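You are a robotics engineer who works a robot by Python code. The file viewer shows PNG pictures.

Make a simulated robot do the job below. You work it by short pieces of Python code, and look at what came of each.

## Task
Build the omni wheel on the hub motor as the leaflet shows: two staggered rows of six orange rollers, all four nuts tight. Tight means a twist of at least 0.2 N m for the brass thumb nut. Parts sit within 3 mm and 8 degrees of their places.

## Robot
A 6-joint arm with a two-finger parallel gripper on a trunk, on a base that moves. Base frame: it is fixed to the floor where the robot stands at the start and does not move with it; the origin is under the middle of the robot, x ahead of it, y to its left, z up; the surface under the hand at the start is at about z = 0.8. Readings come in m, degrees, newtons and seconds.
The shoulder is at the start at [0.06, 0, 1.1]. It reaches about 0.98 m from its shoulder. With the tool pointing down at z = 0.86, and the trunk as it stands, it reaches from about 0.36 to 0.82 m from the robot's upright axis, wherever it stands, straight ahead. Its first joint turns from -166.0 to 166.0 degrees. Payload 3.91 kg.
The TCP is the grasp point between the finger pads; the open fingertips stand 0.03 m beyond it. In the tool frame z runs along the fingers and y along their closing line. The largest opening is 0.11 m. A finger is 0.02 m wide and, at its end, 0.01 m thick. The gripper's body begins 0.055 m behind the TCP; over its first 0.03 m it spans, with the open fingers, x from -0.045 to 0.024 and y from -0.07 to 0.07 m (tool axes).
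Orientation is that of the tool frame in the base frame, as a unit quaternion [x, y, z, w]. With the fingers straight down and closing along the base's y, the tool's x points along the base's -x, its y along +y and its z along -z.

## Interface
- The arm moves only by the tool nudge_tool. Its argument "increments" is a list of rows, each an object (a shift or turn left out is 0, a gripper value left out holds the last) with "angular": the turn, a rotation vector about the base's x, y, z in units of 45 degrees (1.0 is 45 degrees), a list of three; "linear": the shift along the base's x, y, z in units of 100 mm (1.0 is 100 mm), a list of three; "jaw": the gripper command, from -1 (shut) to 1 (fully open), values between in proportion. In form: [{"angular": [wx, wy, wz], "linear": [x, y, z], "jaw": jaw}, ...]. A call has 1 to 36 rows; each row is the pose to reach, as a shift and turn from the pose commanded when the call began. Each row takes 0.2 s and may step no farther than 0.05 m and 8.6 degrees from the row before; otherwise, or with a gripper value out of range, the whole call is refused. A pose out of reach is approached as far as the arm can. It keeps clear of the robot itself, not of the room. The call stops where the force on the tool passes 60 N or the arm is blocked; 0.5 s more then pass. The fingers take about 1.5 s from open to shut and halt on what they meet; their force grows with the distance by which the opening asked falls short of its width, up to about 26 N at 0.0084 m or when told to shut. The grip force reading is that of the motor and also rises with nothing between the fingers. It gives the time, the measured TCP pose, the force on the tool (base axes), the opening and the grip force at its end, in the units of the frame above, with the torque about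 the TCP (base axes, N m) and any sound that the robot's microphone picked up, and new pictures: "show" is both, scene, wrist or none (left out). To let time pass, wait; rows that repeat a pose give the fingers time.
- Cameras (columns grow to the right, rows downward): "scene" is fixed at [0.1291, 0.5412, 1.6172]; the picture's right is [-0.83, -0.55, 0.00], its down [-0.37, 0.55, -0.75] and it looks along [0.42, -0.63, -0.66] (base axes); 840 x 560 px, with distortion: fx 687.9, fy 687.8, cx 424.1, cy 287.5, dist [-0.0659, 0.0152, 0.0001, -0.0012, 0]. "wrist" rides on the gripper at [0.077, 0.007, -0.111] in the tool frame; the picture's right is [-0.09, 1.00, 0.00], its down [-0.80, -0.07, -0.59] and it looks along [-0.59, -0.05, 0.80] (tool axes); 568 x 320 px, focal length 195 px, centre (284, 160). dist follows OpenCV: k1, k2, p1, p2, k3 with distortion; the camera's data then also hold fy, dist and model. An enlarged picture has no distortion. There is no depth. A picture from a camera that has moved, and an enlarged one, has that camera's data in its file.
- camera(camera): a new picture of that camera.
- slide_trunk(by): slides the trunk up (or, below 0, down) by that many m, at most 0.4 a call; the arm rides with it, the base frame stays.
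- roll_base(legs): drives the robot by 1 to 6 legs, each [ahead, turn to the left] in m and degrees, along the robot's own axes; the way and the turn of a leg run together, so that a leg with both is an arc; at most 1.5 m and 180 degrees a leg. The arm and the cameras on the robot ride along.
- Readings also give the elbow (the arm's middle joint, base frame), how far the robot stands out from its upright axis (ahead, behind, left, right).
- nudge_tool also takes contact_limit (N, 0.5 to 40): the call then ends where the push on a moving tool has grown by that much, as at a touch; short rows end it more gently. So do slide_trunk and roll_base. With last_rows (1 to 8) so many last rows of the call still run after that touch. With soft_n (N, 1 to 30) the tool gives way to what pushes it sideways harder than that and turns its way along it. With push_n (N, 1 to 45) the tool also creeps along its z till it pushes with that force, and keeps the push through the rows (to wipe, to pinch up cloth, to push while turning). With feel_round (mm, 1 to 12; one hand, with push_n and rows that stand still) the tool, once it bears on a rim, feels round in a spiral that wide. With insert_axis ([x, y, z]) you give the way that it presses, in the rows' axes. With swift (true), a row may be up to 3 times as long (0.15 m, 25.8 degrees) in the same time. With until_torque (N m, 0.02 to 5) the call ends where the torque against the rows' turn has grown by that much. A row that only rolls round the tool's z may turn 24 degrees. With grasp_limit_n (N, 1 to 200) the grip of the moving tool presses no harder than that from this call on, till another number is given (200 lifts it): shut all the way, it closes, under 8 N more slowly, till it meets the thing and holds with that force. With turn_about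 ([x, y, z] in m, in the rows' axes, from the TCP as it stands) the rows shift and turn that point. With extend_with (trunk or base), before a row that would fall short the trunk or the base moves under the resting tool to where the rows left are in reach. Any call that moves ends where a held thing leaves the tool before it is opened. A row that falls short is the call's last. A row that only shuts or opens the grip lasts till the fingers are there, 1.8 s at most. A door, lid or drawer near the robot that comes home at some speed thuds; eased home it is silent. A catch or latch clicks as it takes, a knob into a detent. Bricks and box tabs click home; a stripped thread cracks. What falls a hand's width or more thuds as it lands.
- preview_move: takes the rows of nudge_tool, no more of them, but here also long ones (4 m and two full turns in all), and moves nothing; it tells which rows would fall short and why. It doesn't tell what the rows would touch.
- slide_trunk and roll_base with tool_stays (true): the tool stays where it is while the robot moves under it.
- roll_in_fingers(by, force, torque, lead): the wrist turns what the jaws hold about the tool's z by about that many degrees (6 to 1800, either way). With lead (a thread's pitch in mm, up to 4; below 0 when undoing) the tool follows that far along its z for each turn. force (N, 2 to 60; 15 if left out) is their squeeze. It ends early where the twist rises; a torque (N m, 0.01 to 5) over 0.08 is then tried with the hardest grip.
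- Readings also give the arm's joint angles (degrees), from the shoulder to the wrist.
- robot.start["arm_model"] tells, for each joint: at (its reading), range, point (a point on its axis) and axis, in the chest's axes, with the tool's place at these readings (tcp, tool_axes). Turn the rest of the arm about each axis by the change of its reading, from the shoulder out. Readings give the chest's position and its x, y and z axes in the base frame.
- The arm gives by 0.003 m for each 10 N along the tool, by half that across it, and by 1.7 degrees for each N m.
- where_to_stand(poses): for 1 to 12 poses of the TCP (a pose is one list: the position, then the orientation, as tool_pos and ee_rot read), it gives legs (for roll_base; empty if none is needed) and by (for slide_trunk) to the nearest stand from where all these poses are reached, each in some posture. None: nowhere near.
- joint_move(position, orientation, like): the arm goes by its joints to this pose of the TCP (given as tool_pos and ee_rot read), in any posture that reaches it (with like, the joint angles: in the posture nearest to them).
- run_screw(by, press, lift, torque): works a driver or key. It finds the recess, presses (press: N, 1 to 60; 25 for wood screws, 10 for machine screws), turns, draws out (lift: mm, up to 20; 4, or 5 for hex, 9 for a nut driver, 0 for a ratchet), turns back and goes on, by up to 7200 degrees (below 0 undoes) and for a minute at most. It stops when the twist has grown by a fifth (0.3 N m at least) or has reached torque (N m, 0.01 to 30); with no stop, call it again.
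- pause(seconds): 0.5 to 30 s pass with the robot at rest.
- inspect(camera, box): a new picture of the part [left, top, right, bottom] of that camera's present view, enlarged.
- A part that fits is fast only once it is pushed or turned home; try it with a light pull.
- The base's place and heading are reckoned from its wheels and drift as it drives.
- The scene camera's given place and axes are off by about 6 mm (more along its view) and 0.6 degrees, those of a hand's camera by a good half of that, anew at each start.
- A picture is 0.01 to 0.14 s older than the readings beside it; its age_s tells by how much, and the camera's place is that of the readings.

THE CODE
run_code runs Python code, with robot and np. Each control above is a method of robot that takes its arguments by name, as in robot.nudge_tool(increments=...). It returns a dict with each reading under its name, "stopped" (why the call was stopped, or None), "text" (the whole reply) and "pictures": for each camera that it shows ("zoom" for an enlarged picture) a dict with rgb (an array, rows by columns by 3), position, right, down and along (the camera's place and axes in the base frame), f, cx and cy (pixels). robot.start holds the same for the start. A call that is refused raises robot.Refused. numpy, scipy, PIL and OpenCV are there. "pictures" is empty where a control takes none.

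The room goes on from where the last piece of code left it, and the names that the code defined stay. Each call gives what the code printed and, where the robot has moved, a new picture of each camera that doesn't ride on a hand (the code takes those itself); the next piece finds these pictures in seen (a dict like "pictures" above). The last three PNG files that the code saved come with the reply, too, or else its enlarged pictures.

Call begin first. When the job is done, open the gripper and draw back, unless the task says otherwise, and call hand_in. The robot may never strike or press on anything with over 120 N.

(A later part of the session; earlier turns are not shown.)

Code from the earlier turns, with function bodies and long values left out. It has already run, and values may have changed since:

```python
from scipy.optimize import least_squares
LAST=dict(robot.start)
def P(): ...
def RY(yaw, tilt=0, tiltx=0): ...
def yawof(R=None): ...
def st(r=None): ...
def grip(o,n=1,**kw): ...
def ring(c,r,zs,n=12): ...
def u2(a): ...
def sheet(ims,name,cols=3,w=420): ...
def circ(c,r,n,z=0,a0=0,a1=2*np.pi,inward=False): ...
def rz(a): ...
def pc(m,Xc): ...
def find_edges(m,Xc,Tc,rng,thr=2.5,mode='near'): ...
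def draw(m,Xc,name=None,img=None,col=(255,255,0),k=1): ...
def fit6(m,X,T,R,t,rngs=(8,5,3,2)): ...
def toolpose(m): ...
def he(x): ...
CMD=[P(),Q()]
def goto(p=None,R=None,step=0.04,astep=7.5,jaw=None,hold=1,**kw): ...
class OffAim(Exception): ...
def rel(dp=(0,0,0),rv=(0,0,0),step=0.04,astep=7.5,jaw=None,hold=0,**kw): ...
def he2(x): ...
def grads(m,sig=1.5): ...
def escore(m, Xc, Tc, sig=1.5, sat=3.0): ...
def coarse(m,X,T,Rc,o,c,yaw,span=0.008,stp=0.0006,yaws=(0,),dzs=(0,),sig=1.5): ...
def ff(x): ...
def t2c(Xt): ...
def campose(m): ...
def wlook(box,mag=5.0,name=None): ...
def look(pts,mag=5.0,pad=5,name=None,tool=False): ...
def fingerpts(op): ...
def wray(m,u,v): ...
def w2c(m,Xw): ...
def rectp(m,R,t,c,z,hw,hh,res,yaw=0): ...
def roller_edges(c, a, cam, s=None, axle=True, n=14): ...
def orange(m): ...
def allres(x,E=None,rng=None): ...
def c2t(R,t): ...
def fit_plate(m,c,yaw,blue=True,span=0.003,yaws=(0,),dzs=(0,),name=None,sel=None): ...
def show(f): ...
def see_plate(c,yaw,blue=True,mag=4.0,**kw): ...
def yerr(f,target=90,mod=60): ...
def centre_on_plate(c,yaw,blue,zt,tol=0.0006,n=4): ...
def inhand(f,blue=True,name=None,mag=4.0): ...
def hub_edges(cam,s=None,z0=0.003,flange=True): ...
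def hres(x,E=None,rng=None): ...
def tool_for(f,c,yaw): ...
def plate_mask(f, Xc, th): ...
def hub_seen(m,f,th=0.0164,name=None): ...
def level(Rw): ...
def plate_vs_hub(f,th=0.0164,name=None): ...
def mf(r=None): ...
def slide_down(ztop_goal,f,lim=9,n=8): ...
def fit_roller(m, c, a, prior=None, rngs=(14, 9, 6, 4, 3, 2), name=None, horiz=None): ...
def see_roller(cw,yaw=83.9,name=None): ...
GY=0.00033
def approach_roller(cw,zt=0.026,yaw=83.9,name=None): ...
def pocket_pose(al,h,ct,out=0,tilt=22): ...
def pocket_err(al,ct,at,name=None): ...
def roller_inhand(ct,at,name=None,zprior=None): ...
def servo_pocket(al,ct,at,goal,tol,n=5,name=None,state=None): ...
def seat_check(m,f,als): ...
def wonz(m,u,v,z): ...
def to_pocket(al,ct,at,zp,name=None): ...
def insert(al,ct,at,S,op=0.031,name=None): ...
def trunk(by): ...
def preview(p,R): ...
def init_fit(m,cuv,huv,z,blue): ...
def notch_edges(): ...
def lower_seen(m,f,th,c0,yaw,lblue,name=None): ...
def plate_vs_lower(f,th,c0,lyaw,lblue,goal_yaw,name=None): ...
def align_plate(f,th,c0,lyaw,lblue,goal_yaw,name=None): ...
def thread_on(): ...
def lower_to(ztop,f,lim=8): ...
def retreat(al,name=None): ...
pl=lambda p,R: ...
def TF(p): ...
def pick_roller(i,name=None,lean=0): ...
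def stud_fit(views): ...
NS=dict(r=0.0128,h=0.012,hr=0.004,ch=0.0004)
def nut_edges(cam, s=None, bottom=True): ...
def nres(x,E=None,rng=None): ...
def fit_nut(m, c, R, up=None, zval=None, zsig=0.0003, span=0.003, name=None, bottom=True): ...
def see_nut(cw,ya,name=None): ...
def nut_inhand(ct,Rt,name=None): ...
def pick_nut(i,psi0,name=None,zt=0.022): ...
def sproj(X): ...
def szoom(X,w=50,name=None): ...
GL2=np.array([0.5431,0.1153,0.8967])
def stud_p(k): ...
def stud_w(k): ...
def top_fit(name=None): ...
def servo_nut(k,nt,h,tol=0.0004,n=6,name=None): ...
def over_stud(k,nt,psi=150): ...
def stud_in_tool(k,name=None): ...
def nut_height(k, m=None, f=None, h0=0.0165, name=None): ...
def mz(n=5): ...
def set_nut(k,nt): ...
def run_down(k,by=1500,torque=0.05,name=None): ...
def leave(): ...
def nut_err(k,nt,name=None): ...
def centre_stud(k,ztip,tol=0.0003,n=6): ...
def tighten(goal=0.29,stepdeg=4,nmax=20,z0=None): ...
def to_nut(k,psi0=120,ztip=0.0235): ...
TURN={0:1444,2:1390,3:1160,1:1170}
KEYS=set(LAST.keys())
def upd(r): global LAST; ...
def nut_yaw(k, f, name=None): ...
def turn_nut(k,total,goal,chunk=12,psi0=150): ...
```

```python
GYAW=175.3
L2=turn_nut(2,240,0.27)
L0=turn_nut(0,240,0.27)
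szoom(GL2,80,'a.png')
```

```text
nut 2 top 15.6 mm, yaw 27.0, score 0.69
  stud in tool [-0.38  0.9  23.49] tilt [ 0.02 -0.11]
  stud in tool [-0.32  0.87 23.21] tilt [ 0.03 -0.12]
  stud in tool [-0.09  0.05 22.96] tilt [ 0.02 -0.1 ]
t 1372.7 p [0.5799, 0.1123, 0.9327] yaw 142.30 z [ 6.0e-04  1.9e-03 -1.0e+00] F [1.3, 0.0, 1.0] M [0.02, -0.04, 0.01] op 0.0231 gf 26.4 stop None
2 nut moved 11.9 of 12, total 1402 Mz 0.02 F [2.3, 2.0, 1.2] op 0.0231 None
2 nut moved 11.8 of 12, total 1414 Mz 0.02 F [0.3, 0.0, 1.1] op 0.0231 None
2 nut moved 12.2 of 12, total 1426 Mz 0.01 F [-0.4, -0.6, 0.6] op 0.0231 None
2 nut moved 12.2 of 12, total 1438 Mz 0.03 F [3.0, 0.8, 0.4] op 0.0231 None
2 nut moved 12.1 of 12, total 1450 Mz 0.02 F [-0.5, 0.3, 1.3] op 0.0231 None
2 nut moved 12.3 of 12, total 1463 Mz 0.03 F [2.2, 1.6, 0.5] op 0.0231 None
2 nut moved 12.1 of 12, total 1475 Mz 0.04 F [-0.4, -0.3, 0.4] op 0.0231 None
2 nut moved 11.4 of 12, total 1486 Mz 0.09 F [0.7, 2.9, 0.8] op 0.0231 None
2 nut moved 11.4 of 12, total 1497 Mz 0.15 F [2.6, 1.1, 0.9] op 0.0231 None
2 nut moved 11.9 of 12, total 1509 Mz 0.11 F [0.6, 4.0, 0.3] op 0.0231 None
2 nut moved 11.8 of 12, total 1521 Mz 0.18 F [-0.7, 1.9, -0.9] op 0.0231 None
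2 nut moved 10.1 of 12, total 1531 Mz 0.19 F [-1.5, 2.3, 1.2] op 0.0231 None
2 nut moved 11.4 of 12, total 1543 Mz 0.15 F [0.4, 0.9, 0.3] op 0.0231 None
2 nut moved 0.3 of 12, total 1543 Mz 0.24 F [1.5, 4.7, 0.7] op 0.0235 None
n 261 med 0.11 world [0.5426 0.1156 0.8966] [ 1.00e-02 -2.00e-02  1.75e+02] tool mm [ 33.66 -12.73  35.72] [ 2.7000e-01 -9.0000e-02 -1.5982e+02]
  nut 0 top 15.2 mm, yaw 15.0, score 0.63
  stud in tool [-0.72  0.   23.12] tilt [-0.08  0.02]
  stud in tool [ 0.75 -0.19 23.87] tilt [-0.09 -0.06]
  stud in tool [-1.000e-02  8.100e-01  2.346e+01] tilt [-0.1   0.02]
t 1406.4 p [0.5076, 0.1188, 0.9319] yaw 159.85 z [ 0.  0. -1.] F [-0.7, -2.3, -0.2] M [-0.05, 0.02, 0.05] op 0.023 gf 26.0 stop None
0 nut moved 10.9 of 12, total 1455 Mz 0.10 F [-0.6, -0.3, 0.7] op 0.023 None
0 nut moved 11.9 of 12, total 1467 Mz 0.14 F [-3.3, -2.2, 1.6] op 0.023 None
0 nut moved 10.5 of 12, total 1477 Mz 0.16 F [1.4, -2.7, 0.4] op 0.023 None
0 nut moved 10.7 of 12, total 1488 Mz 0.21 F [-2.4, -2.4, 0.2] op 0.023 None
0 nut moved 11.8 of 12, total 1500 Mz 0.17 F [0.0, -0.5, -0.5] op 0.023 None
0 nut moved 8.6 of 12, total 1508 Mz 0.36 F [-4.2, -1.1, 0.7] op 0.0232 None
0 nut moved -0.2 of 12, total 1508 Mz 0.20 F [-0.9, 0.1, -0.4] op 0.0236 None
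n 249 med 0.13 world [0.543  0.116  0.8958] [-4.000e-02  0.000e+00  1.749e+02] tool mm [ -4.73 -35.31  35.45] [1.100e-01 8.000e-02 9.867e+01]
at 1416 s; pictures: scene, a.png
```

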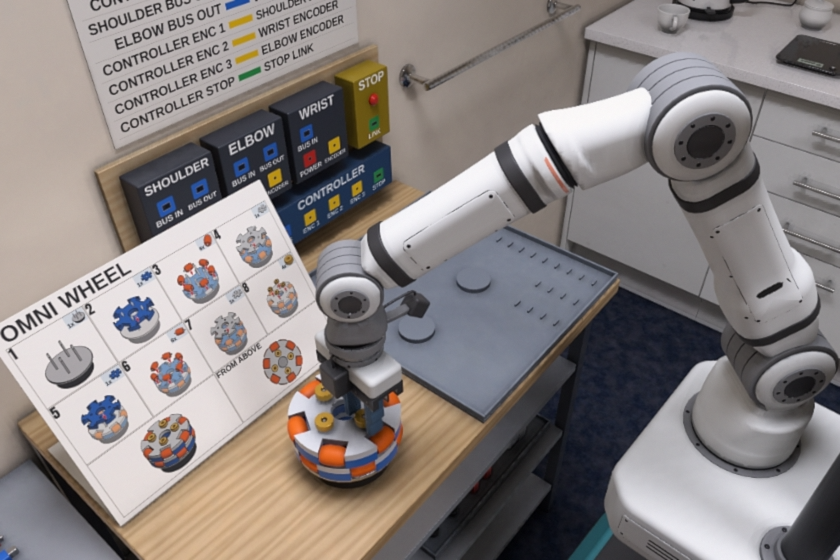

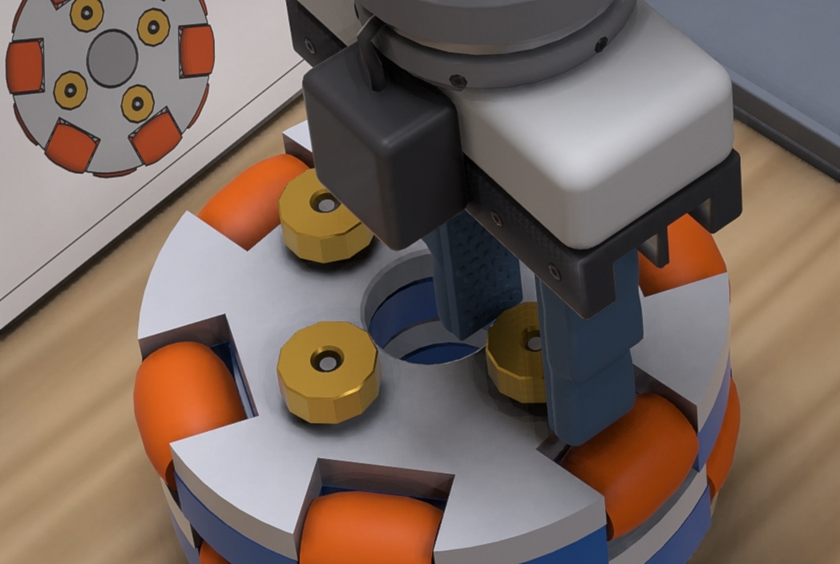

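```python
GYAW=175.0
def check_nut(k,psi0=150,reps=3,ut=0.26):
    m,f,s=to_nut(k,psi0,ztip=0.023); res=[]
    for rep in range(reps):
        ny=nut_yaw(k,f); da=(f['eul'][2]+ny-yawof(toolpose(m)[0])+15)%30-15
        if abs(da)>1.5: rel((0,0,0),(0,0,da),hold=1); m,f,s=centre_stud(k,0.023,tol=0.0006,n=2)
        upd(robot.nudge_tool(increments=[{'jaw':-1}]*2,grasp_limit_n=200)); op0=LAST['opening']; m0=LAST['moment'][2]
        y0=yawof(); r=rel((0,0,0),(0,0,-22),astep=2.0,until_torque=ut); first=r['moment'][2]; dy=(y0-yawof()+180)%360-180
        m,f,s=stud_in_tool(k); n2=nut_yaw(k,f); d=(ny-n2+5)%30-5; TURN[k]+=d
        print(k,'hand %.1f nut %.1f'%(dy,d),'Mz %.2f -> %.2f'%(m0,first),'op',op0,r['opening'],'|',r['stopped'])
        grip(0.034,2); m,f,s=stud_in_tool(k); res.append((d,first,r['stopped']))
    show(f); return res
C1=check_nut(1); C3=check_nut(3)
szoom(GL2,80,'a.png')
```

```text
nut 1 top 14.8 mm, yaw 15.0, score 0.68
  stud in tool [-0.58  0.24 23.85] tilt [-0.33 -0.08]
  stud in tool [-0.49  0.03 23.07] tilt [-0.32 -0.  ]
  stud in tool [-0.62  0.17 22.75] tilt [-0.34 -0.05]
  stud in tool [ 0.69 -0.   23.5 ] tilt [-0.31 -0.02]
NEW {'stopped in row 3': 'the torque grew by the amount asked; the commanded pose is now the measured one'}
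1 hand 4.3 nut 1.0 Mz 0.01 -> -0.14 op 0.0236 0.0236 | stopped in row 3: the torque grew by the amount asked; the commanded pose is now the measured one
  stud in tool [ 0.3   0.61 22.68] tilt [-0.19 -0.12]
1 hand 4.3 nut 0.1 Mz -0.01 -> -0.05 op 0.0231 0.0231 | stopped in row 3: the torque grew by the amount asked; the commanded pose is now the measured one
  stud in tool [ 0.21  0.77 22.8 ] tilt [-0.19 -0.17]
1 hand 4.4 nut -0.0 Mz 0.00 -> -0.08 op 0.0232 0.0232 | stopped in row 3: the torque grew by the amount asked; the commanded pose is now the measured one
n 253 med 0.13 world [0.5431 0.1152 0.8966] [-8.0000e-02 -6.0000e-02  1.7486e+02] tool mm [-14.12 -31.78  35.87] [ 1.40e-01 -1.00e-02  2.45e+01]
  nut 3 top 15.6 mm, yaw 6.0, score 0.72
  stud in tool [ 0.6   0.24 24.51] tilt [ 0.17 -0.12]
  stud in tool [-0.48 -0.07 23.1 ] tilt [ 0.16 -0.14]
3 hand 2.0 nut 2.5 Mz 0.04 -> -0.11 op 0.0234 0.0234 | stopped in row 3: the torque grew by the amount asked; the commanded pose is now the measured one
3 hand 1.7 nut 2.1 Mz 0.00 -> -0.11 op 0.0234 0.0234 | stopped in row 3: the torque grew by the amount asked; the commanded pose is now the measured one
3 hand 2.3 nut 1.8 Mz 0.01 -> -0.12 op 0.0237 0.0237 | stopped in row 3: the torque grew by the amount asked; the commanded pose is now the measured one
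n 292 med 0.13 world [0.5434 0.1156 0.8974] [ 1.000e-02 -2.000e-02  1.749e+02] tool mm [17.07 32.03 35.  ] [-0.31  0.1  29.61]
at 1452 s; pictures: scene, a.png
```

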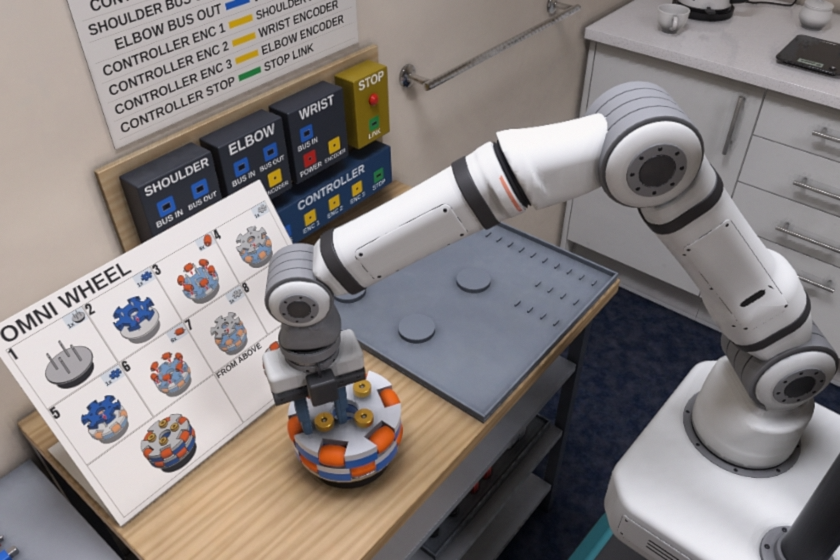

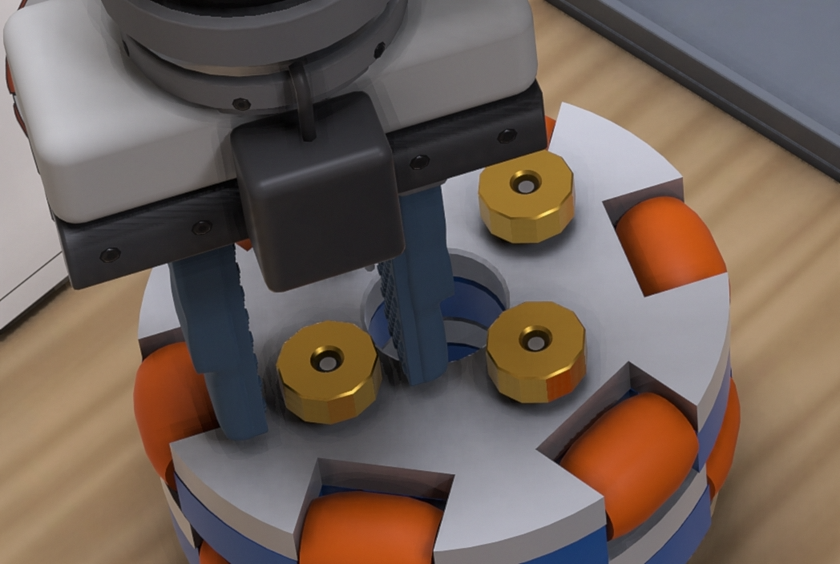

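```python
def upd(r):
    global LAST
    if 'tool_pos' in r: LAST=r
    new=[k for k in set(r.keys())-KEYS if not k.startswith('stopped in')]
    if new: print('NEW',{k:r[k] for k in new})
    return r
C3=check_nut(3,reps=4,ut=0.4)
C2=check_nut(2,reps=3,ut=0.32)
C0=check_nut(0,reps=3,ut=0.32)
szoom(GL2,80,'a.png')
```

```text
nut 3 top 15.4 mm, yaw 0.0, score 0.75
  stud in tool [ 0.45 -1.26 23.92] tilt [0.06 0.22]
  stud in tool [-0.12  0.36 22.87] tilt [-0.02  0.26]
3 hand 21.3 nut 16.7 Mz 0.03 -> 0.31 op 0.0234 0.0237 | None
  stud in tool [ 0.51  1.79 22.01] tilt [ 0.07 -0.07]
  stud in tool [-0.4   0.08 23.73] tilt [ 0.04 -0.11]
3 hand 21.6 nut 13.2 Mz 0.01 -> 0.27 op 0.0233 0.0238 | None
  stud in tool [-0.7   0.5  23.45] tilt [ 0.   -0.06]
  stud in tool [ 0.14 -0.55 23.34] tilt [ 0.09 -0.14]
3 hand 21.7 nut 3.5 Mz 0.01 -> 0.13 op 0.0235 0.0239 | None
  stud in tool [-0.26 -0.25 23.7 ] tilt [0.05 0.33]
3 hand 21.4 nut 3.6 Mz -0.02 -> 0.15 op 0.0231 0.0237 | None
n 261 med 0.14 world [0.5432 0.1154 0.8965] [6.0000e-02 6.0000e-02 1.7469e+02] tool mm [ 32.12 -16.14  35.66] [-7.0000e-02 -6.0000e-02  1.1665e+02]
  nut 2 top 15.4 mm, yaw 19.5, score 0.72
  stud in tool [ 0.43  0.22 23.04] tilt [-0.2  -0.09]
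  stud in tool [ 0.27  0.37 22.79] tilt [-0.15 -0.12]
2 hand 3.8 nut -0.0 Mz 0.00 -> -0.04 op 0.0234 0.0235 | stopped in row 3: the torque grew by the amount asked; the commanded pose is now the measured one
  stud in tool [ 1.22  0.06 23.38] tilt [-0.42 -0.15]
  stud in tool [ 1.01  0.2  23.6 ] tilt [-0.43 -0.18]
2 hand 3.7 nut -0.0 Mz -0.01 -> -0.03 op 0.0229 0.023 | stopped in row 3: the torque grew by the amount asked; the commanded pose is now the measured one
  stud in tool [-0.08  0.8  22.85] tilt [-0.43 -0.27]
2 hand 4.1 nut 0.1 Mz 0.03 -> -0.02 op 0.0233 0.0234 | stopped in row 3: the torque grew by the amount asked; the commanded pose is now the measured one
n 221 med 0.14 world [0.5429 0.1156 0.8969] [-6.0000e-02  2.0000e-02  1.7467e+02] tool mm [-35.23   8.25  35.72] [ 0.29  0.24 11.39]
  nut 0 top 15.0 mm, yaw 7.5, score 0.56
  stud in tool [-0.29  0.14 23.58] tilt [ 0.15 -0.08]
  stud in tool [-0.4   0.29 23.3 ] tilt [ 0.19 -0.02]
0 hand 21.6 nut 0.3 Mz 0.04 -> 0.13 op 0.0235 0.0233 | None
  stud in tool [ 0.37 -0.68 23.78] tilt [0.14 0.03]
  stud in tool [ 0.42  0.63 23.08] tilt [ 0.17 -0.  ]
0 hand 2.6 nut -0.5 Mz 0.00 -> -0.04 op 0.0235 0.0236 | stopped in row 3: the torque grew by the amount asked; the commanded pose is now the measured one
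  stud in tool [ 0.34  0.43 23.5 ] tilt [ 0.31 -0.1 ]
0 hand 4.5 nut 0.4 Mz 0.06 -> -0.02 op 0.0233 0.0235 | stopped in row 4: the torque grew by the amount asked; the commanded pose is now the measured one
n 286 med 0.11 world [0.5421 0.1153 0.896 ] [-8.0000e-02 -3.0000e-02  1.7467e+02] tool mm [ 21.3  -29.06  35.49] [-0.32  0.14 55.27]
at 1524 s; pictures: scene, a.png
```

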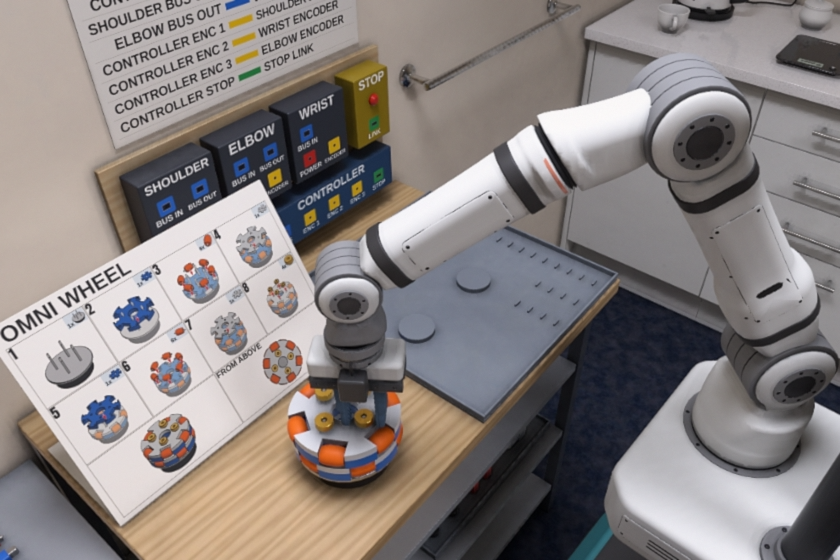

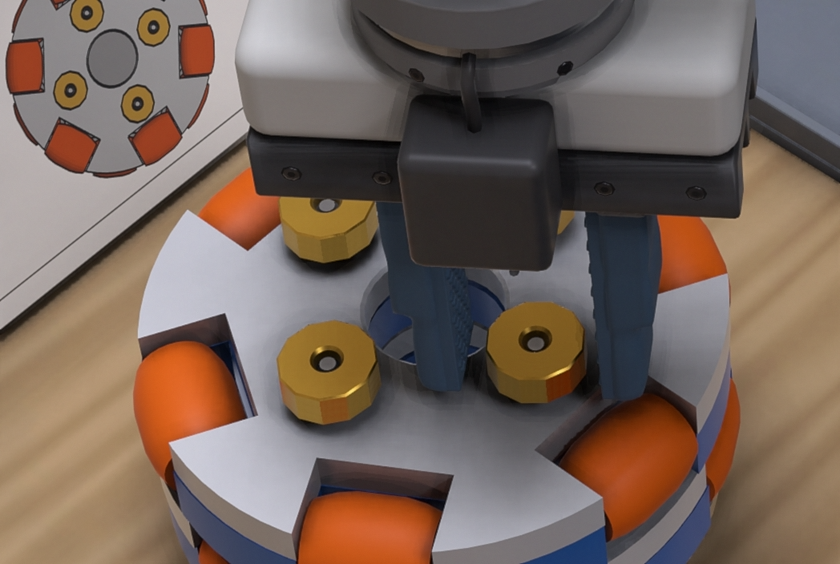

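```python
GYAW=174.7
def stroke_nut(k,psi0=150,reps=6,deg=9,ut=0.45,first_goto=True,astep=3.0):
    m,f,s=to_nut(k,psi0,ztip=0.0225) if first_goto else stud_in_tool(k); res=[]
    for rep in range(reps):
        ny=nut_yaw(k,f); da=(f['eul'][2]+ny-yawof(toolpose(m)[0])+15)%30-15
        if abs(da)>1.0: rel((0,0,0),(0,0,da),hold=1); m,f,s=stud_in_tool(k)
        if np.abs(s-[0,GY,0.0225]).max()>0.0009: m,f,s=centre_stud(k,0.0225,tol=0.0006,n=2)
        upd(robot.nudge_tool(increments=[{'jaw':-1}]*2,grasp_limit_n=200)); op0=LAST['opening']; m0=LAST['moment'][2]
        y0=yawof(); r=rel((0,0,0),(0,0,-deg),astep=astep,until_torque=ut); first=r['moment'][2]; dy=(y0-yawof()+180)%360-180
        grip(0.034,2); m,f,s=stud_in_tool(k); n2=nut_yaw(k,f); d=(ny-n2+5)%30-5; TURN[k]+=d
        print(k,'hand %.1f nut %.1f (yaw %.1f)'%(dy,d,n2),'Mz %.2f -> %.2f'%(m0,first),'op',op0,r['opening'],'|',r['stopped'])
        res.append((d,first,r['stopped']))
        if len(res)>1 and max(res[-1][0],res[-2][0])<0.5: break
    show(f); return res
S3=stroke_nut(3,reps=8)
szoom(GL2,80,'a.png')
```

```text
nut 3 top 15.5 mm, yaw 22.5, score 0.70
  stud in tool [ 1.34  1.1  23.4 ] tilt [ 0.35 -0.02]
  stud in tool [ 0.53  0.07 23.14] tilt [ 0.33 -0.03]
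  stud in tool [ 0.3   0.39 22.42] tilt [ 0.31 -0.03]
3 hand 8.4 nut 1.1 (yaw 20.5) Mz -0.01 -> 0.27 op 0.0236 0.0236 | None
3 hand 8.5 nut 1.6 (yaw 18.9) Mz 0.01 -> 0.23 op 0.0234 0.0234 | None
3 hand 8.5 nut 1.4 (yaw 17.6) Mz -0.03 -> 0.28 op 0.0234 0.0235 | None
3 hand 8.4 nut 1.2 (yaw 16.5) Mz 0.01 -> 0.26 op 0.0233 0.0233 | None
  stud in tool [-0.05  0.39 21.13] tilt [0.25 0.1 ]
  stud in tool [-0.14  0.77 22.38] tilt [0.25 0.06]
3 hand 7.8 nut 1.1 (yaw 15.5) Mz 0.01 -> 0.30 op 0.0234 0.0234 | None
3 hand 8.2 nut 1.3 (yaw 14.3) Mz 0.04 -> 0.22 op 0.0235 0.0235 | None
3 hand 7.9 nut 1.2 (yaw 13.2) Mz 0.03 -> 0.29 op 0.0235 0.0235 | None
3 hand 8.2 nut 1.3 (yaw 12.1) Mz 0.00 -> 0.26 op 0.0231 0.023 | None
n 264 med 0.13 world [0.5418 0.1149 0.8961] [-5.0000e-02 -1.1000e-01  1.7455e+02] tool mm [29.87 21.46 35.48] [-0.26 -0.09 55.85]
at 1564 s; pictures: scene, a.png
```

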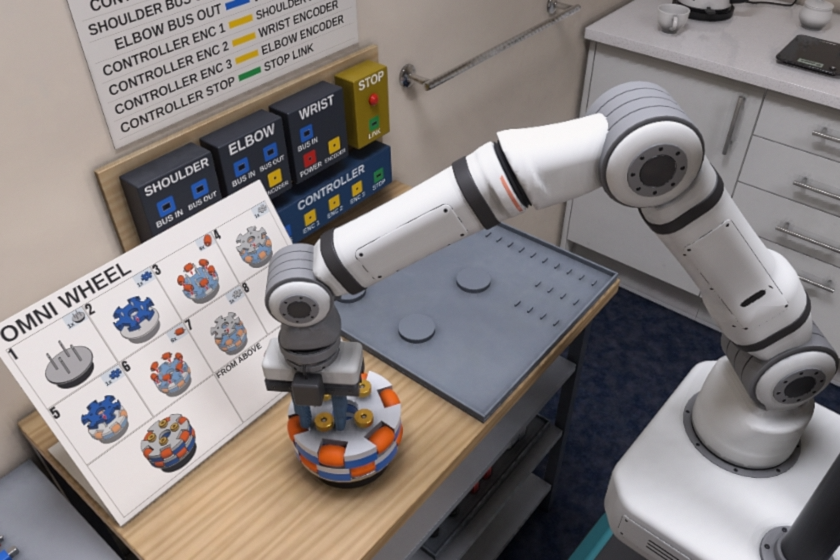

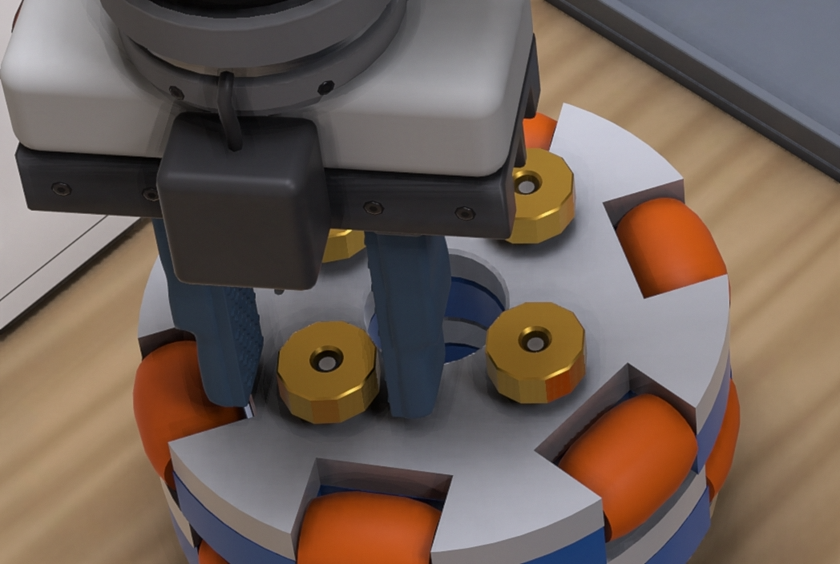

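```python
GYAW=174.6
def tip_depth(k,f):
    c0=stud_p(k)*[1,1,0]+[0,0,0.0151]
    mm=look(f['Rt'].apply(ring(c0,0.014,[0.005,0.017]))+f['tt'],6,pad=1,tool=True)
    ya=nut_yaw(k,f);c=f['R'].apply(c0)+f['t']; up=f['R'].apply([0,0,1]); c,R,n,med=fit_nut(mm,c,f['R']*rz(ya),up,c@up,span=0.0012,bottom=False)
    cam=R.inv().apply(-c);a=np.arctan2(cam[1],cam[0]);v=np.r_[np.cos(a),np.sin(a),0];w=np.cross([0,0,1],v)
    def best(p,t,ds,ls):
        S=np.array([[escore(mm,R.apply(p+d+l*w)+c,R.apply(t),0.7,40) for l in ls] for d in ds]);return S
    # sub-pixel fits: rim of the bore and the far arc of the stud's tip
    def fitc(r,z,a0,a1,x0):
        x=np.array(x0,float)
        for rng in(4,2.5,1.5):
            p,t=circ((0,0),r,28,z,a0,a1);q,nn,ok=find_edges(mm,R.apply(p+x[0]*v+x[1]*w)+c,R.apply(t),rng,thr=2.5)
            x=least_squares(lambda x:((pc(mm,R.apply(p+x[0]*v+x[1]*w)+c)-q)*nn).sum(1)[ok],x,loss='cauchy',f_scale=.3,x_scale=1e-4).x
        return x,p,ok.sum()
    xr,pr,n1=fitc(NS['hr'],0,0,2*np.pi,[0,0]); 
    p,t=circ((0,0),0.00195,28,-0.0028,a+0.9,a+2*np.pi-0.9);g=np.arange(-0.0006,0.00061,0.00005)
    s=escore(mm,R.apply(p)[None]+c+R.apply(np.outer(g,v))[:,None],R.apply(t),0.7,20)
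    xt,pt,n2=fitc(0.00195,-0.0028,a+0.9,a+2*np.pi-0.9,[g[s.argmax()],0])
    tan=np.hypot(*cam[:2])/cam[2]; depth=0.0028+(xt[0]-xr[0])/tan
    im=draw(mm,np.vstack([R.apply(pr+xr[0]*v+xr[1]*w)+c,R.apply(pt+xt[0]*v+xt[1]*w)+c])[::2],col=(255,0,0),k=4);u=(pc(mm,c[None])[0]*4).astype(int)
    return depth,(xt[1]-xr[1]),n1,n2,im[u[1]-150:u[1]+150,u[0]-150:u[0]+150],ya
rel((0,0,0.02),step=0.005,contact_limit=5); grip(0.06); ims=[];DEP={}
for psi in(170,-10):
    goto([CMD[0][0],CMD[0][1],0.96]); goto(None,RY(80)); goto(None,RY(psi))
    for k in range(4):
        p=stud_w(k); goto(np.r_[p[:2]+0.02*u2(psi),0.955],hold=2)
        m,f,s=stud_in_tool(k); d,l,n1,n2,im,ya=tip_depth(k,f); ims.append(im); DEP.setdefault(k,[]).append(d)
        print(psi,k,'depth %.3f lat %.3f'%(d*1000,l*1000),n1,n2,'yaw %.1f'%ya)
print({k:round(np.mean(v)*1000,3) for k,v in DEP.items()},TURN); sheet(ims,'a.png',4,300)
```

```text
170 0 depth 1.689 lat 0.011 28 28 yaw 8.2
170 1 depth 1.692 lat -0.032 28 28 yaw 8.5
170 2 depth 1.770 lat 0.018 27 27 yaw 23.2
170 3 depth 1.642 lat -0.022 28 28 yaw 11.4
-10 0 depth 1.689 lat 0.000 28 28 yaw 8.5
-10 1 depth 1.614 lat 0.003 28 28 yaw 8.6
-10 2 depth 1.682 lat 0.000 28 28 yaw 23.1
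-10 3 depth 1.585 lat -0.039 27 28 yaw 12.0
{0: np.float64(1.689), 1: np.float64(1.653), 2: np.float64(1.726), 3: np.float64(1.613)} {0: np.float64(1508.437012432589), 2: np.float64(1543.0025370423787), 3: np.float64(1611.8978735877106), 1: np.float64(1647.4826084604804)}
at 1584 s; pictures: scene, a.png
```

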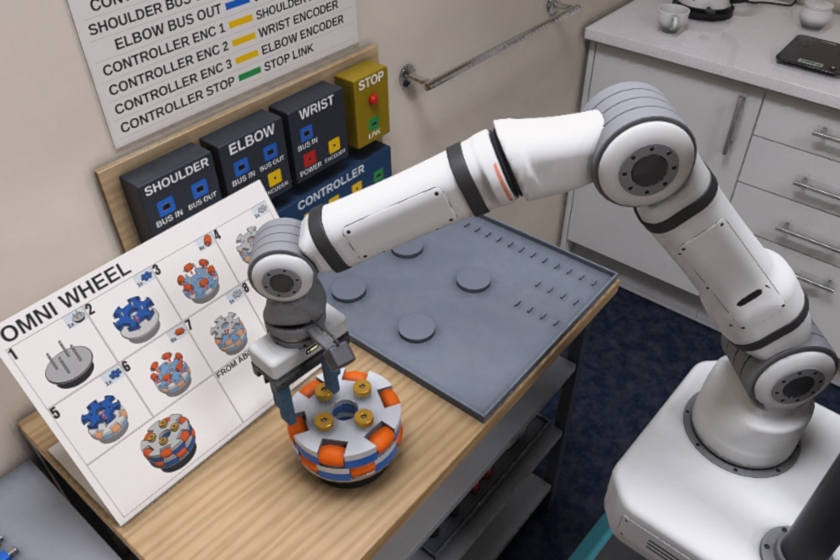

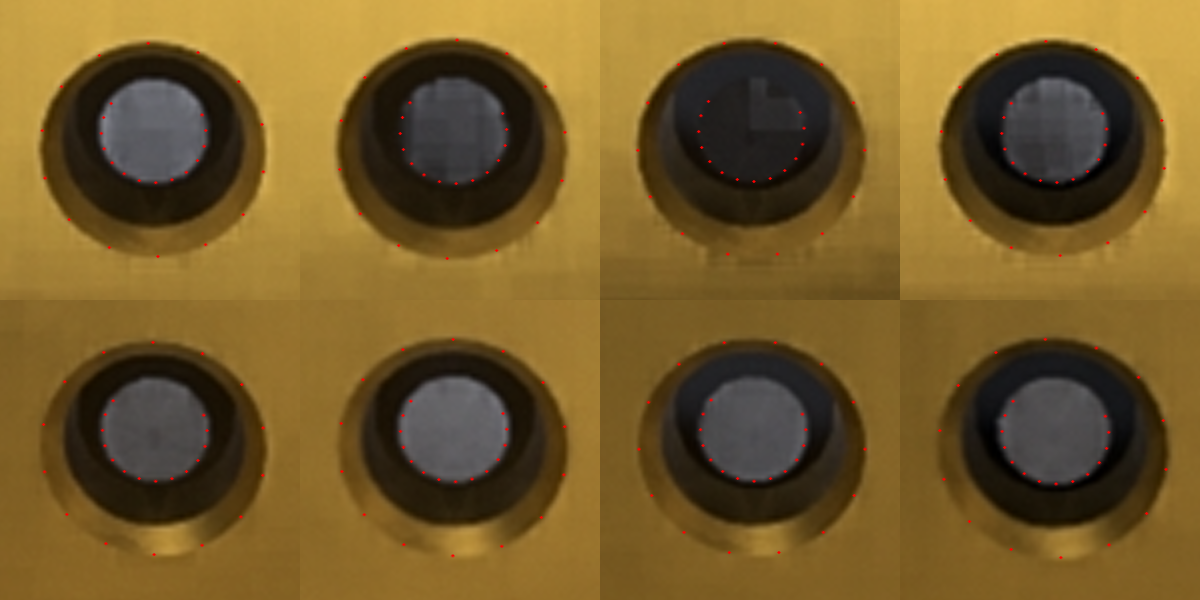

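```python
def probe(k,deg,ut=0.45,astep=2.0):
    m,f,s=stud_in_tool(k); ny=nut_yaw(k,f)
    y0=yawof(); r=rel((0,0,0),(0,0,deg),astep=astep,until_torque=ut); first=r['moment'][2]; dy=(yawof()-y0+180)%360-180
    m,f,s=stud_in_tool(k); n2=nut_yaw(k,f); d=(n2-ny+15)%30-15; TURN[k]-=d
    print(k,'hand %.1f nut %.1f (yaw %.1f)'%(dy,d,n2),'Mz %.2f'%first,'F',r['ft_force'],'op',r['opening'],'|',r['stopped']); return d,first
def grab(k,psi0=100,go=True):
    m,f,s=to_nut(k,psi0,ztip=0.0225) if go else stud_in_tool(k)
    ny=nut_yaw(k,f); da=(f['eul'][2]+ny-yawof(toolpose(m)[0])+15)%30-15
    if abs(da)>1.0: rel((0,0,0),(0,0,da),hold=1); m,f,s=stud_in_tool(k)
    if np.abs(s-[0,GY,0.0225]).max()>0.0009: m,f,s=centre_stud(k,0.0225,tol=0.0006,n=2)
    upd(robot.nudge_tool(increments=[{'jaw':-1}]*2,grasp_limit_n=200)); st()
grab(2)
probe(2,6); probe(2,6); probe(2,-6); probe(2,-6); probe(2,-6)
grip(0.034,2); szoom(GL2,80,'a.png')
```

```text
nut 2 top 15.5 mm, yaw 25.5, score 0.77
  stud in tool [-0.66  0.52 23.52] tilt [ 0.06 -0.17]
  stud in tool [ 0.08 -0.55 22.29] tilt [ 0.03 -0.25]
  stud in tool [-0.62  0.77 23.13] tilt [ 0.01 -0.17]
  stud in tool [ 0.36 -0.27 22.34] tilt [ 0.05 -0.17]
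t 1595.9 p [0.5784, 0.1121, 0.9301] yaw 107.41 z [-0.0032  0.0024 -1.    ] F [1.5, 0.9, -0.2] M [-0.02, -0.05, 0.01] op 0.0236 gf 26.0 stop None
2 hand 5.4 nut 5.4 (yaw 28.6) Mz -0.15 F [1.4, 0.0, -0.9] op 0.0236 | None
2 hand 6.2 nut 5.7 (yaw 4.3) Mz -0.14 F [-0.9, -0.1, 0.5] op 0.0236 | None
2 hand -5.2 nut -4.8 (yaw 29.8) Mz 0.17 F [0.7, -0.1, 1.6] op 0.0236 | None
2 hand -5.7 nut -5.8 (yaw 23.9) Mz 0.19 F [-1.4, -0.8, 0.9] op 0.0236 | None
2 hand -6.1 nut -1.2 (yaw 22.8) Mz 0.29 F [-0.9, -0.6, 0.1] op 0.0234 | None
at 1602 s; pictures: scene, a.png
```

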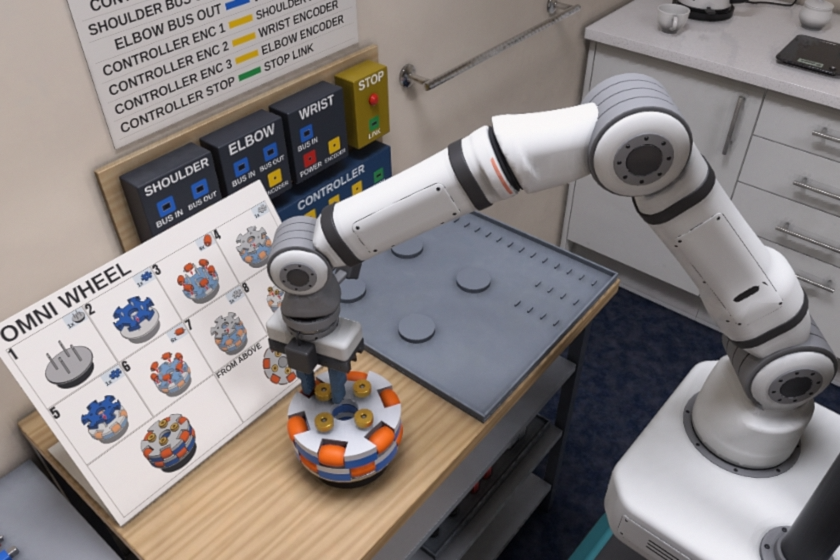

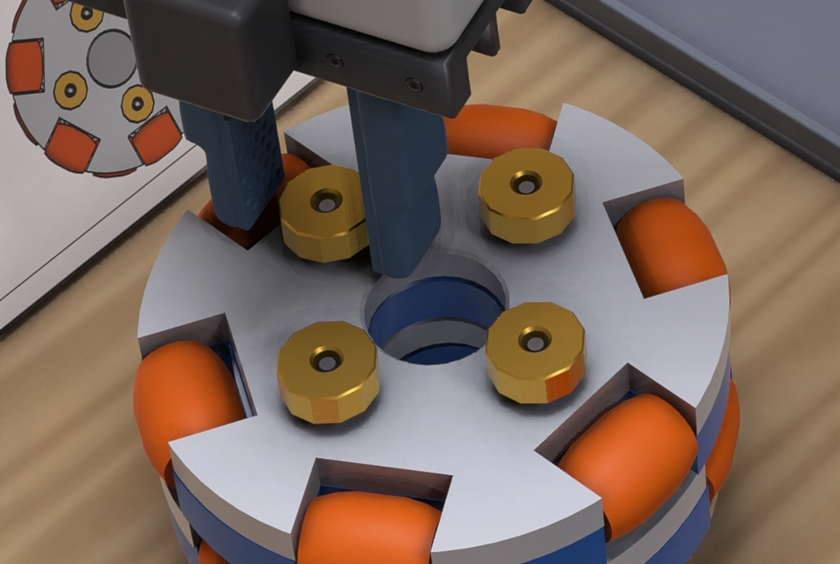

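```python
def quick(k,back=8,fwd=24):
    m,f,s=stud_in_tool(k); ny=nut_yaw(k,f); y0=yawof()
    if back: rel((0,0,0),(0,0,back),astep=2.5)
    r=rel((0,0,0),(0,0,-fwd),astep=23.5); first=r['moment'][2]; dy=(y0-yawof()+180)%360-180
    m,f,s=stud_in_tool(k); n2=nut_yaw(k,f); d=(ny-n2+4)%30-4; TURN[k]+=d
    print(k,'hand net %.1f nut net %.1f (yaw %.1f -> %.1f)'%(dy,d,ny,n2),'Mz %.2f'%first,'F',r['ft_force'],'op',r['opening'],'|',r['stopped']); return d,first
grab(2,go=False)
quick(2,8,23); grip(0.034,2)
grab(2,go=False)
quick(2,8,23); grip(0.034,2); szoom(GL2,80,'a.png')
```

```text
stud in tool [ 1.2   0.5  22.06] tilt [ 0.07 -0.13]
  stud in tool [-0.03  0.05 22.46] tilt [ 0.08 -0.1 ]
t 1604.2 p [0.5797, 0.112, 0.932] yaw 107.41 z [-0.0012 -0.0016 -1.    ] F [0.5, -1.0, 2.1] M [0.03, 0.01, 0.0] op 0.0235 gf 25.7 stop None
2 hand net 14.7 nut net 1.2 (yaw 23.6 -> 22.4) Mz 0.22 F [0.2, 0.5, 1.6] op 0.0237 | None
t 1608.7 p [0.5798, 0.1117, 0.9317] yaw 107.15 z [ 0.  0. -1.] F [-0.1, 0.6, -1.5] M [-0.01, 0.0, 0.01] op 0.0232 gf 26.1 stop None
2 hand net 14.7 nut net 1.4 (yaw 23.6 -> 22.2) Mz 0.20 F [2.1, 1.0, 1.0] op 0.0237 | None
at 1611 s; pictures: scene, a.png
```

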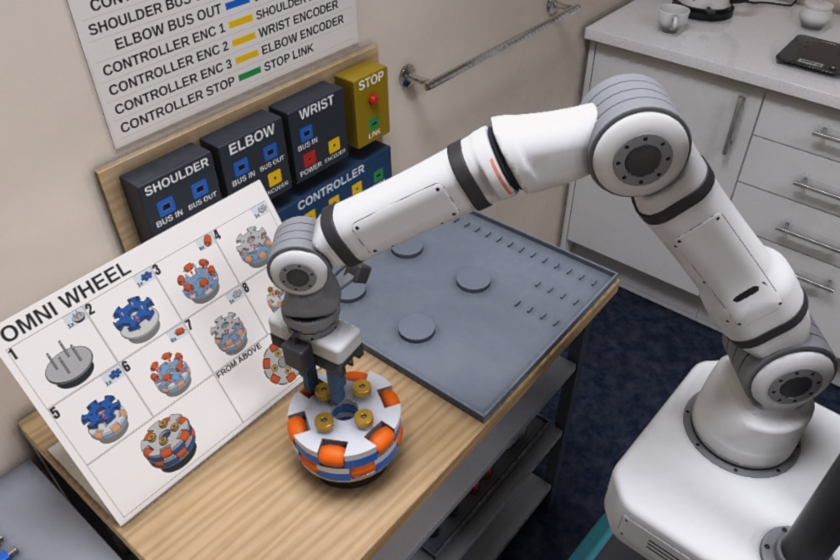

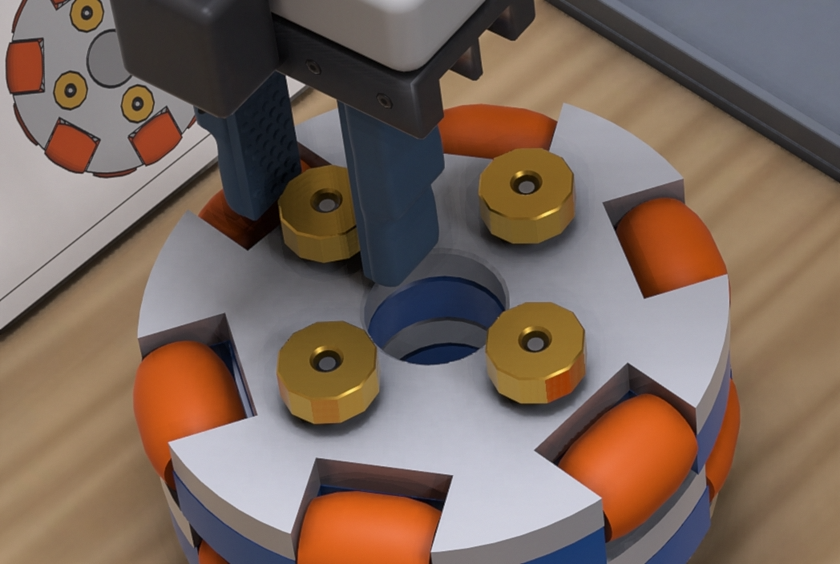

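```python
def series(k,degs):
    out=[]
    for d in degs: out.append(probe(k,d))
    return out
grab(3,psi0=60)
series(3,[8,8,8,8,8,8])
grip(0.034,2); grab(3,go=False)
series(3,[-4,-4,-4])
grip(0.034,2)
grab(1,psi0=60)
series(1,[8,8,8,8])
grip(0.034,2); grab(1,go=False)
series(1,[-4,-4,-4])
grip(0.034,2); szoom(GL2,80,'a.png')
```

```text
nut 3 top 14.7 mm, yaw 12.0, score 0.74
  stud in tool [-0.85  0.06 22.3 ] tilt [ 0.03 -0.28]
  stud in tool [ 0.04  0.67 23.08] tilt [ 0.13 -0.26]
t 1619.8 p [0.5468, 0.1522, 0.931] yaw 66.17 z [-0.005  -0.0033 -1.    ] F [-1.4, 1.0, -0.1] M [0.0, 0.03, 0.0] op 0.0233 gf 26.0 stop None
3 hand 7.4 nut 3.3 (yaw 14.7) Mz -0.30 F [-1.0, -0.3, 0.5] op 0.0234 | None
3 hand 7.9 nut 8.5 (yaw 23.3) Mz -0.23 F [-1.7, 1.8, -0.4] op 0.0234 | None
3 hand 8.3 nut 8.4 (yaw 1.7) Mz -0.29 F [-0.6, -1.1, -0.5] op 0.0234 | None
3 hand 8.0 nut 7.9 (yaw 9.6) Mz -0.23 F [0.6, 2.8, -0.5] op 0.0234 | None
3 hand 8.1 nut 7.2 (yaw 16.7) Mz -0.27 F [-3.5, 2.5, 0.0] op 0.0234 | None
3 hand 8.0 nut 8.7 (yaw 25.4) Mz -0.19 F [-1.9, 2.3, -0.1] op 0.0234 | None
t 1629.4 p [0.5466, 0.1518, 0.9317] yaw 110.62 z [ 0.0022 -0.0039 -1.    ] F [1.2, 0.9, 0.6] M [0.01, -0.04, 0.02] op 0.0232 gf 26.1 stop None
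3 hand -3.5 nut -1.8 (yaw 24.6) Mz 0.31 F [0.0, 1.1, 0.0] op 0.0232 | None
3 hand -4.2 nut -4.0 (yaw 20.6) Mz 0.25 F [-0.3, 0.1, -1.0] op 0.0232 | None
3 hand -4.0 nut -4.2 (yaw 16.6) Mz 0.29 F [-0.4, -0.4, 0.4] op 0.0232 | None
  nut 1 top 15.2 mm, yaw 9.0, score 0.63
  stud in tool [ 0.72 -0.08 22.94] tilt [-0.03 -0.2 ]
  stud in tool [-0.55  0.43 22.47] tilt [-0.07 -0.12]
  stud in tool [ 0.81  0.03 23.24] tilt [-0.04 -0.25]
  stud in tool [-0.43  0.6  21.97] tilt [-0.02 -0.18]
t 1642.4 p [0.5405, 0.0805, 0.9303] yaw 63.60 z [-4.5e-03 -4.0e-04 -1.0e+00] F [0.4, 0.4, 0.1] M [0.05, 0.03, -0.04] op 0.0236 gf 26.1 stop None
1 hand 7.4 nut 6.9 (yaw 15.6) Mz -0.26 F [-0.5, -0.5, -0.9] op 0.0236 | None
1 hand 8.3 nut 8.8 (yaw 24.4) Mz -0.23 F [-0.3, 0.6, -0.5] op 0.0236 | None
1 hand 7.8 nut 7.7 (yaw 2.2) Mz -0.25 F [-0.3, -0.3, 0.1] op 0.0236 | None
1 hand 8.0 nut 8.1 (yaw 10.3) Mz -0.20 F [-0.8, 0.3, 0.1] op 0.0236 | None
  stud in tool [-0.4   0.7  21.52] tilt [0.45 0.01]
t 1649.1 p [0.5407, 0.0807, 0.9308] yaw 95.75 z [-0.0011 -0.0071 -1.    ] F [-0.1, 0.1, -0.3] M [0.03, 0.03, 0.03] op 0.0234 gf 26.1 stop None
1 hand -3.6 nut -0.6 (yaw 10.2) Mz 0.21 F [-0.2, 0.4, -0.2] op 0.0234 | None
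1 hand -3.9 nut -2.2 (yaw 7.8) Mz 0.23 F [0.5, -0.7, 0.7] op 0.0234 | None
1 hand -4.1 nut -3.9 (yaw 3.8) Mz 0.25 F [1.9, -3.7, 0.8] op 0.0234 | None
at 1653 s; pictures: scene, a.png
```

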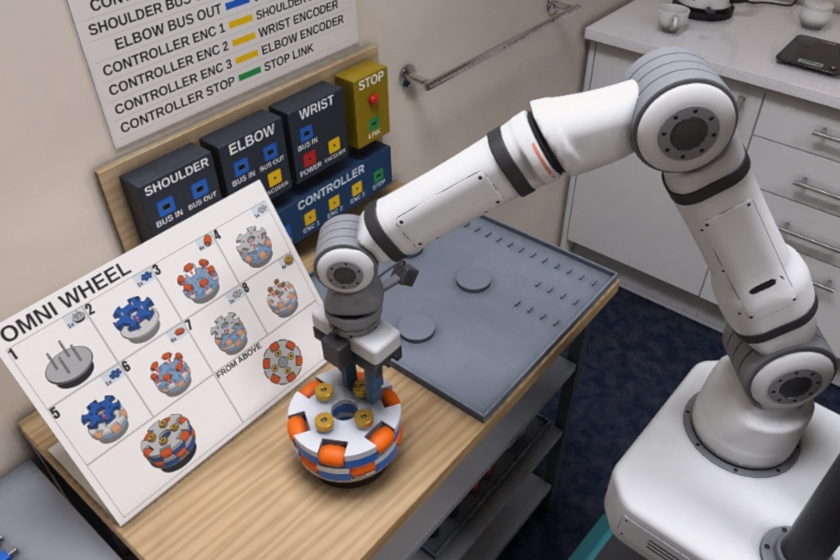

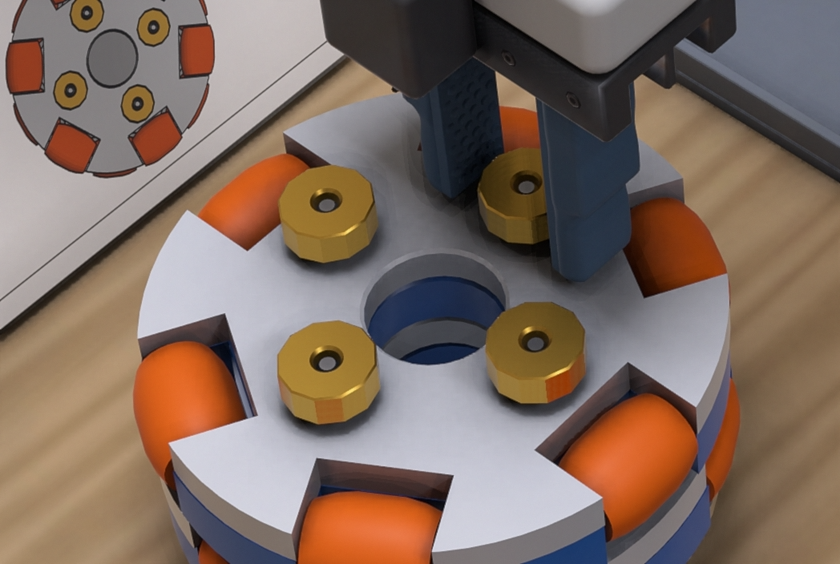

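```python
print(P(), yawof() if yawof.__code__.co_argcount==0 else None)
```

```text
[0.5391 0.0814 0.9311] None
at 1653 s; pictures: none, as the robot has not moved
```

```python
leave()
grab(2)
series(2,[6,-3,-3])
```

```text
  nut 2 top 15.4 mm, yaw 24.0, score 0.77
  stud in tool [-6.100e-01 -2.000e-02  2.246e+01] tilt [0.18 0.11]
  stud in tool [ 0.33 -0.18 22.35] tilt [0.17 0.16]
  stud in tool [ 0.17  0.43 22.36] tilt [0.11 0.16]
t 1662.1 p [0.5787, 0.1122, 0.9329] yaw 108.96 z [ 0.0033 -0.0023 -1.    ] F [-1.0, -0.8, -0.1] M [0.0, -0.02, 0.02] op 0.0232 gf 26.5 stop None
2 hand 5.4 nut 4.9 (yaw 28.2) Mz -0.16 F [-1.7, 2.1, 0.7] op 0.0232 | None
2 hand -1.9 nut -0.8 (yaw 27.5) Mz 0.19 F [-2.3, 2.0, 0.9] op 0.0232 | None
2 hand -3.1 nut -2.8 (yaw 24.7) Mz 0.23 F [-1.6, 1.6, 0.2] op 0.0232 | None
at 1664 s; pictures: scene, 4579_zoom.png, 4580_zoom.png, 4581_zoom.png
```

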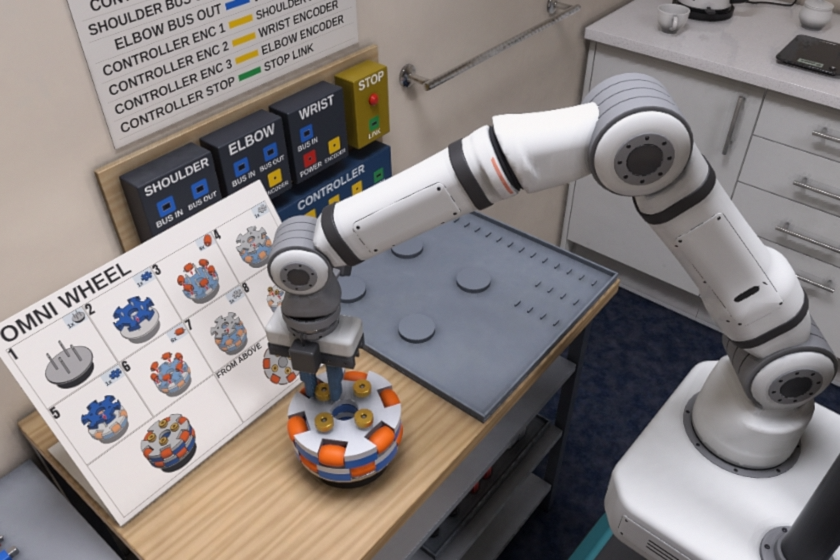

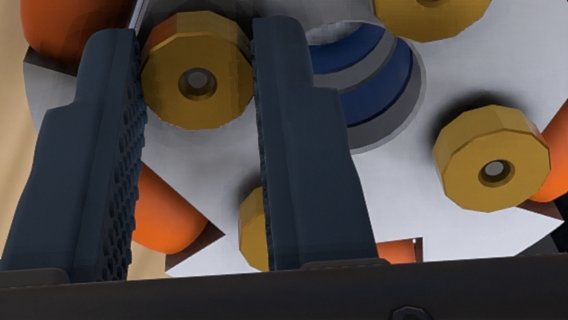

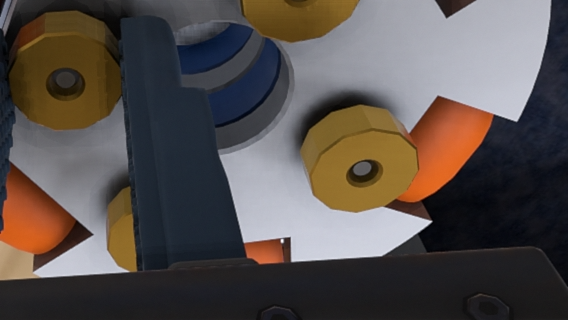

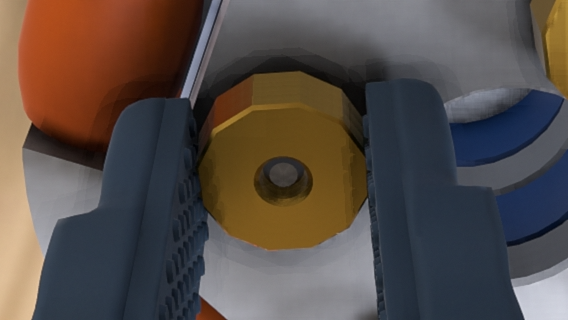

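```python
series(2,[-2,-2,-2])
```

```text
2 hand -2.0 nut -1.7 (yaw 23.0) Mz 0.26 F [-0.3, -0.7, 0.7] op 0.0232 | None
2 hand -2.1 nut -0.2 (yaw 22.9) Mz 0.31 F [-0.8, -0.3, 1.1] op 0.0235 | None
2 hand -1.9 nut -0.3 (yaw 22.6) Mz 0.33 F [0.5, 0.3, 0.9] op 0.0235 | None
at 1666 s; pictures: scene, 4625_zoom.png, 4626_zoom.png, 4627_zoom.png
```

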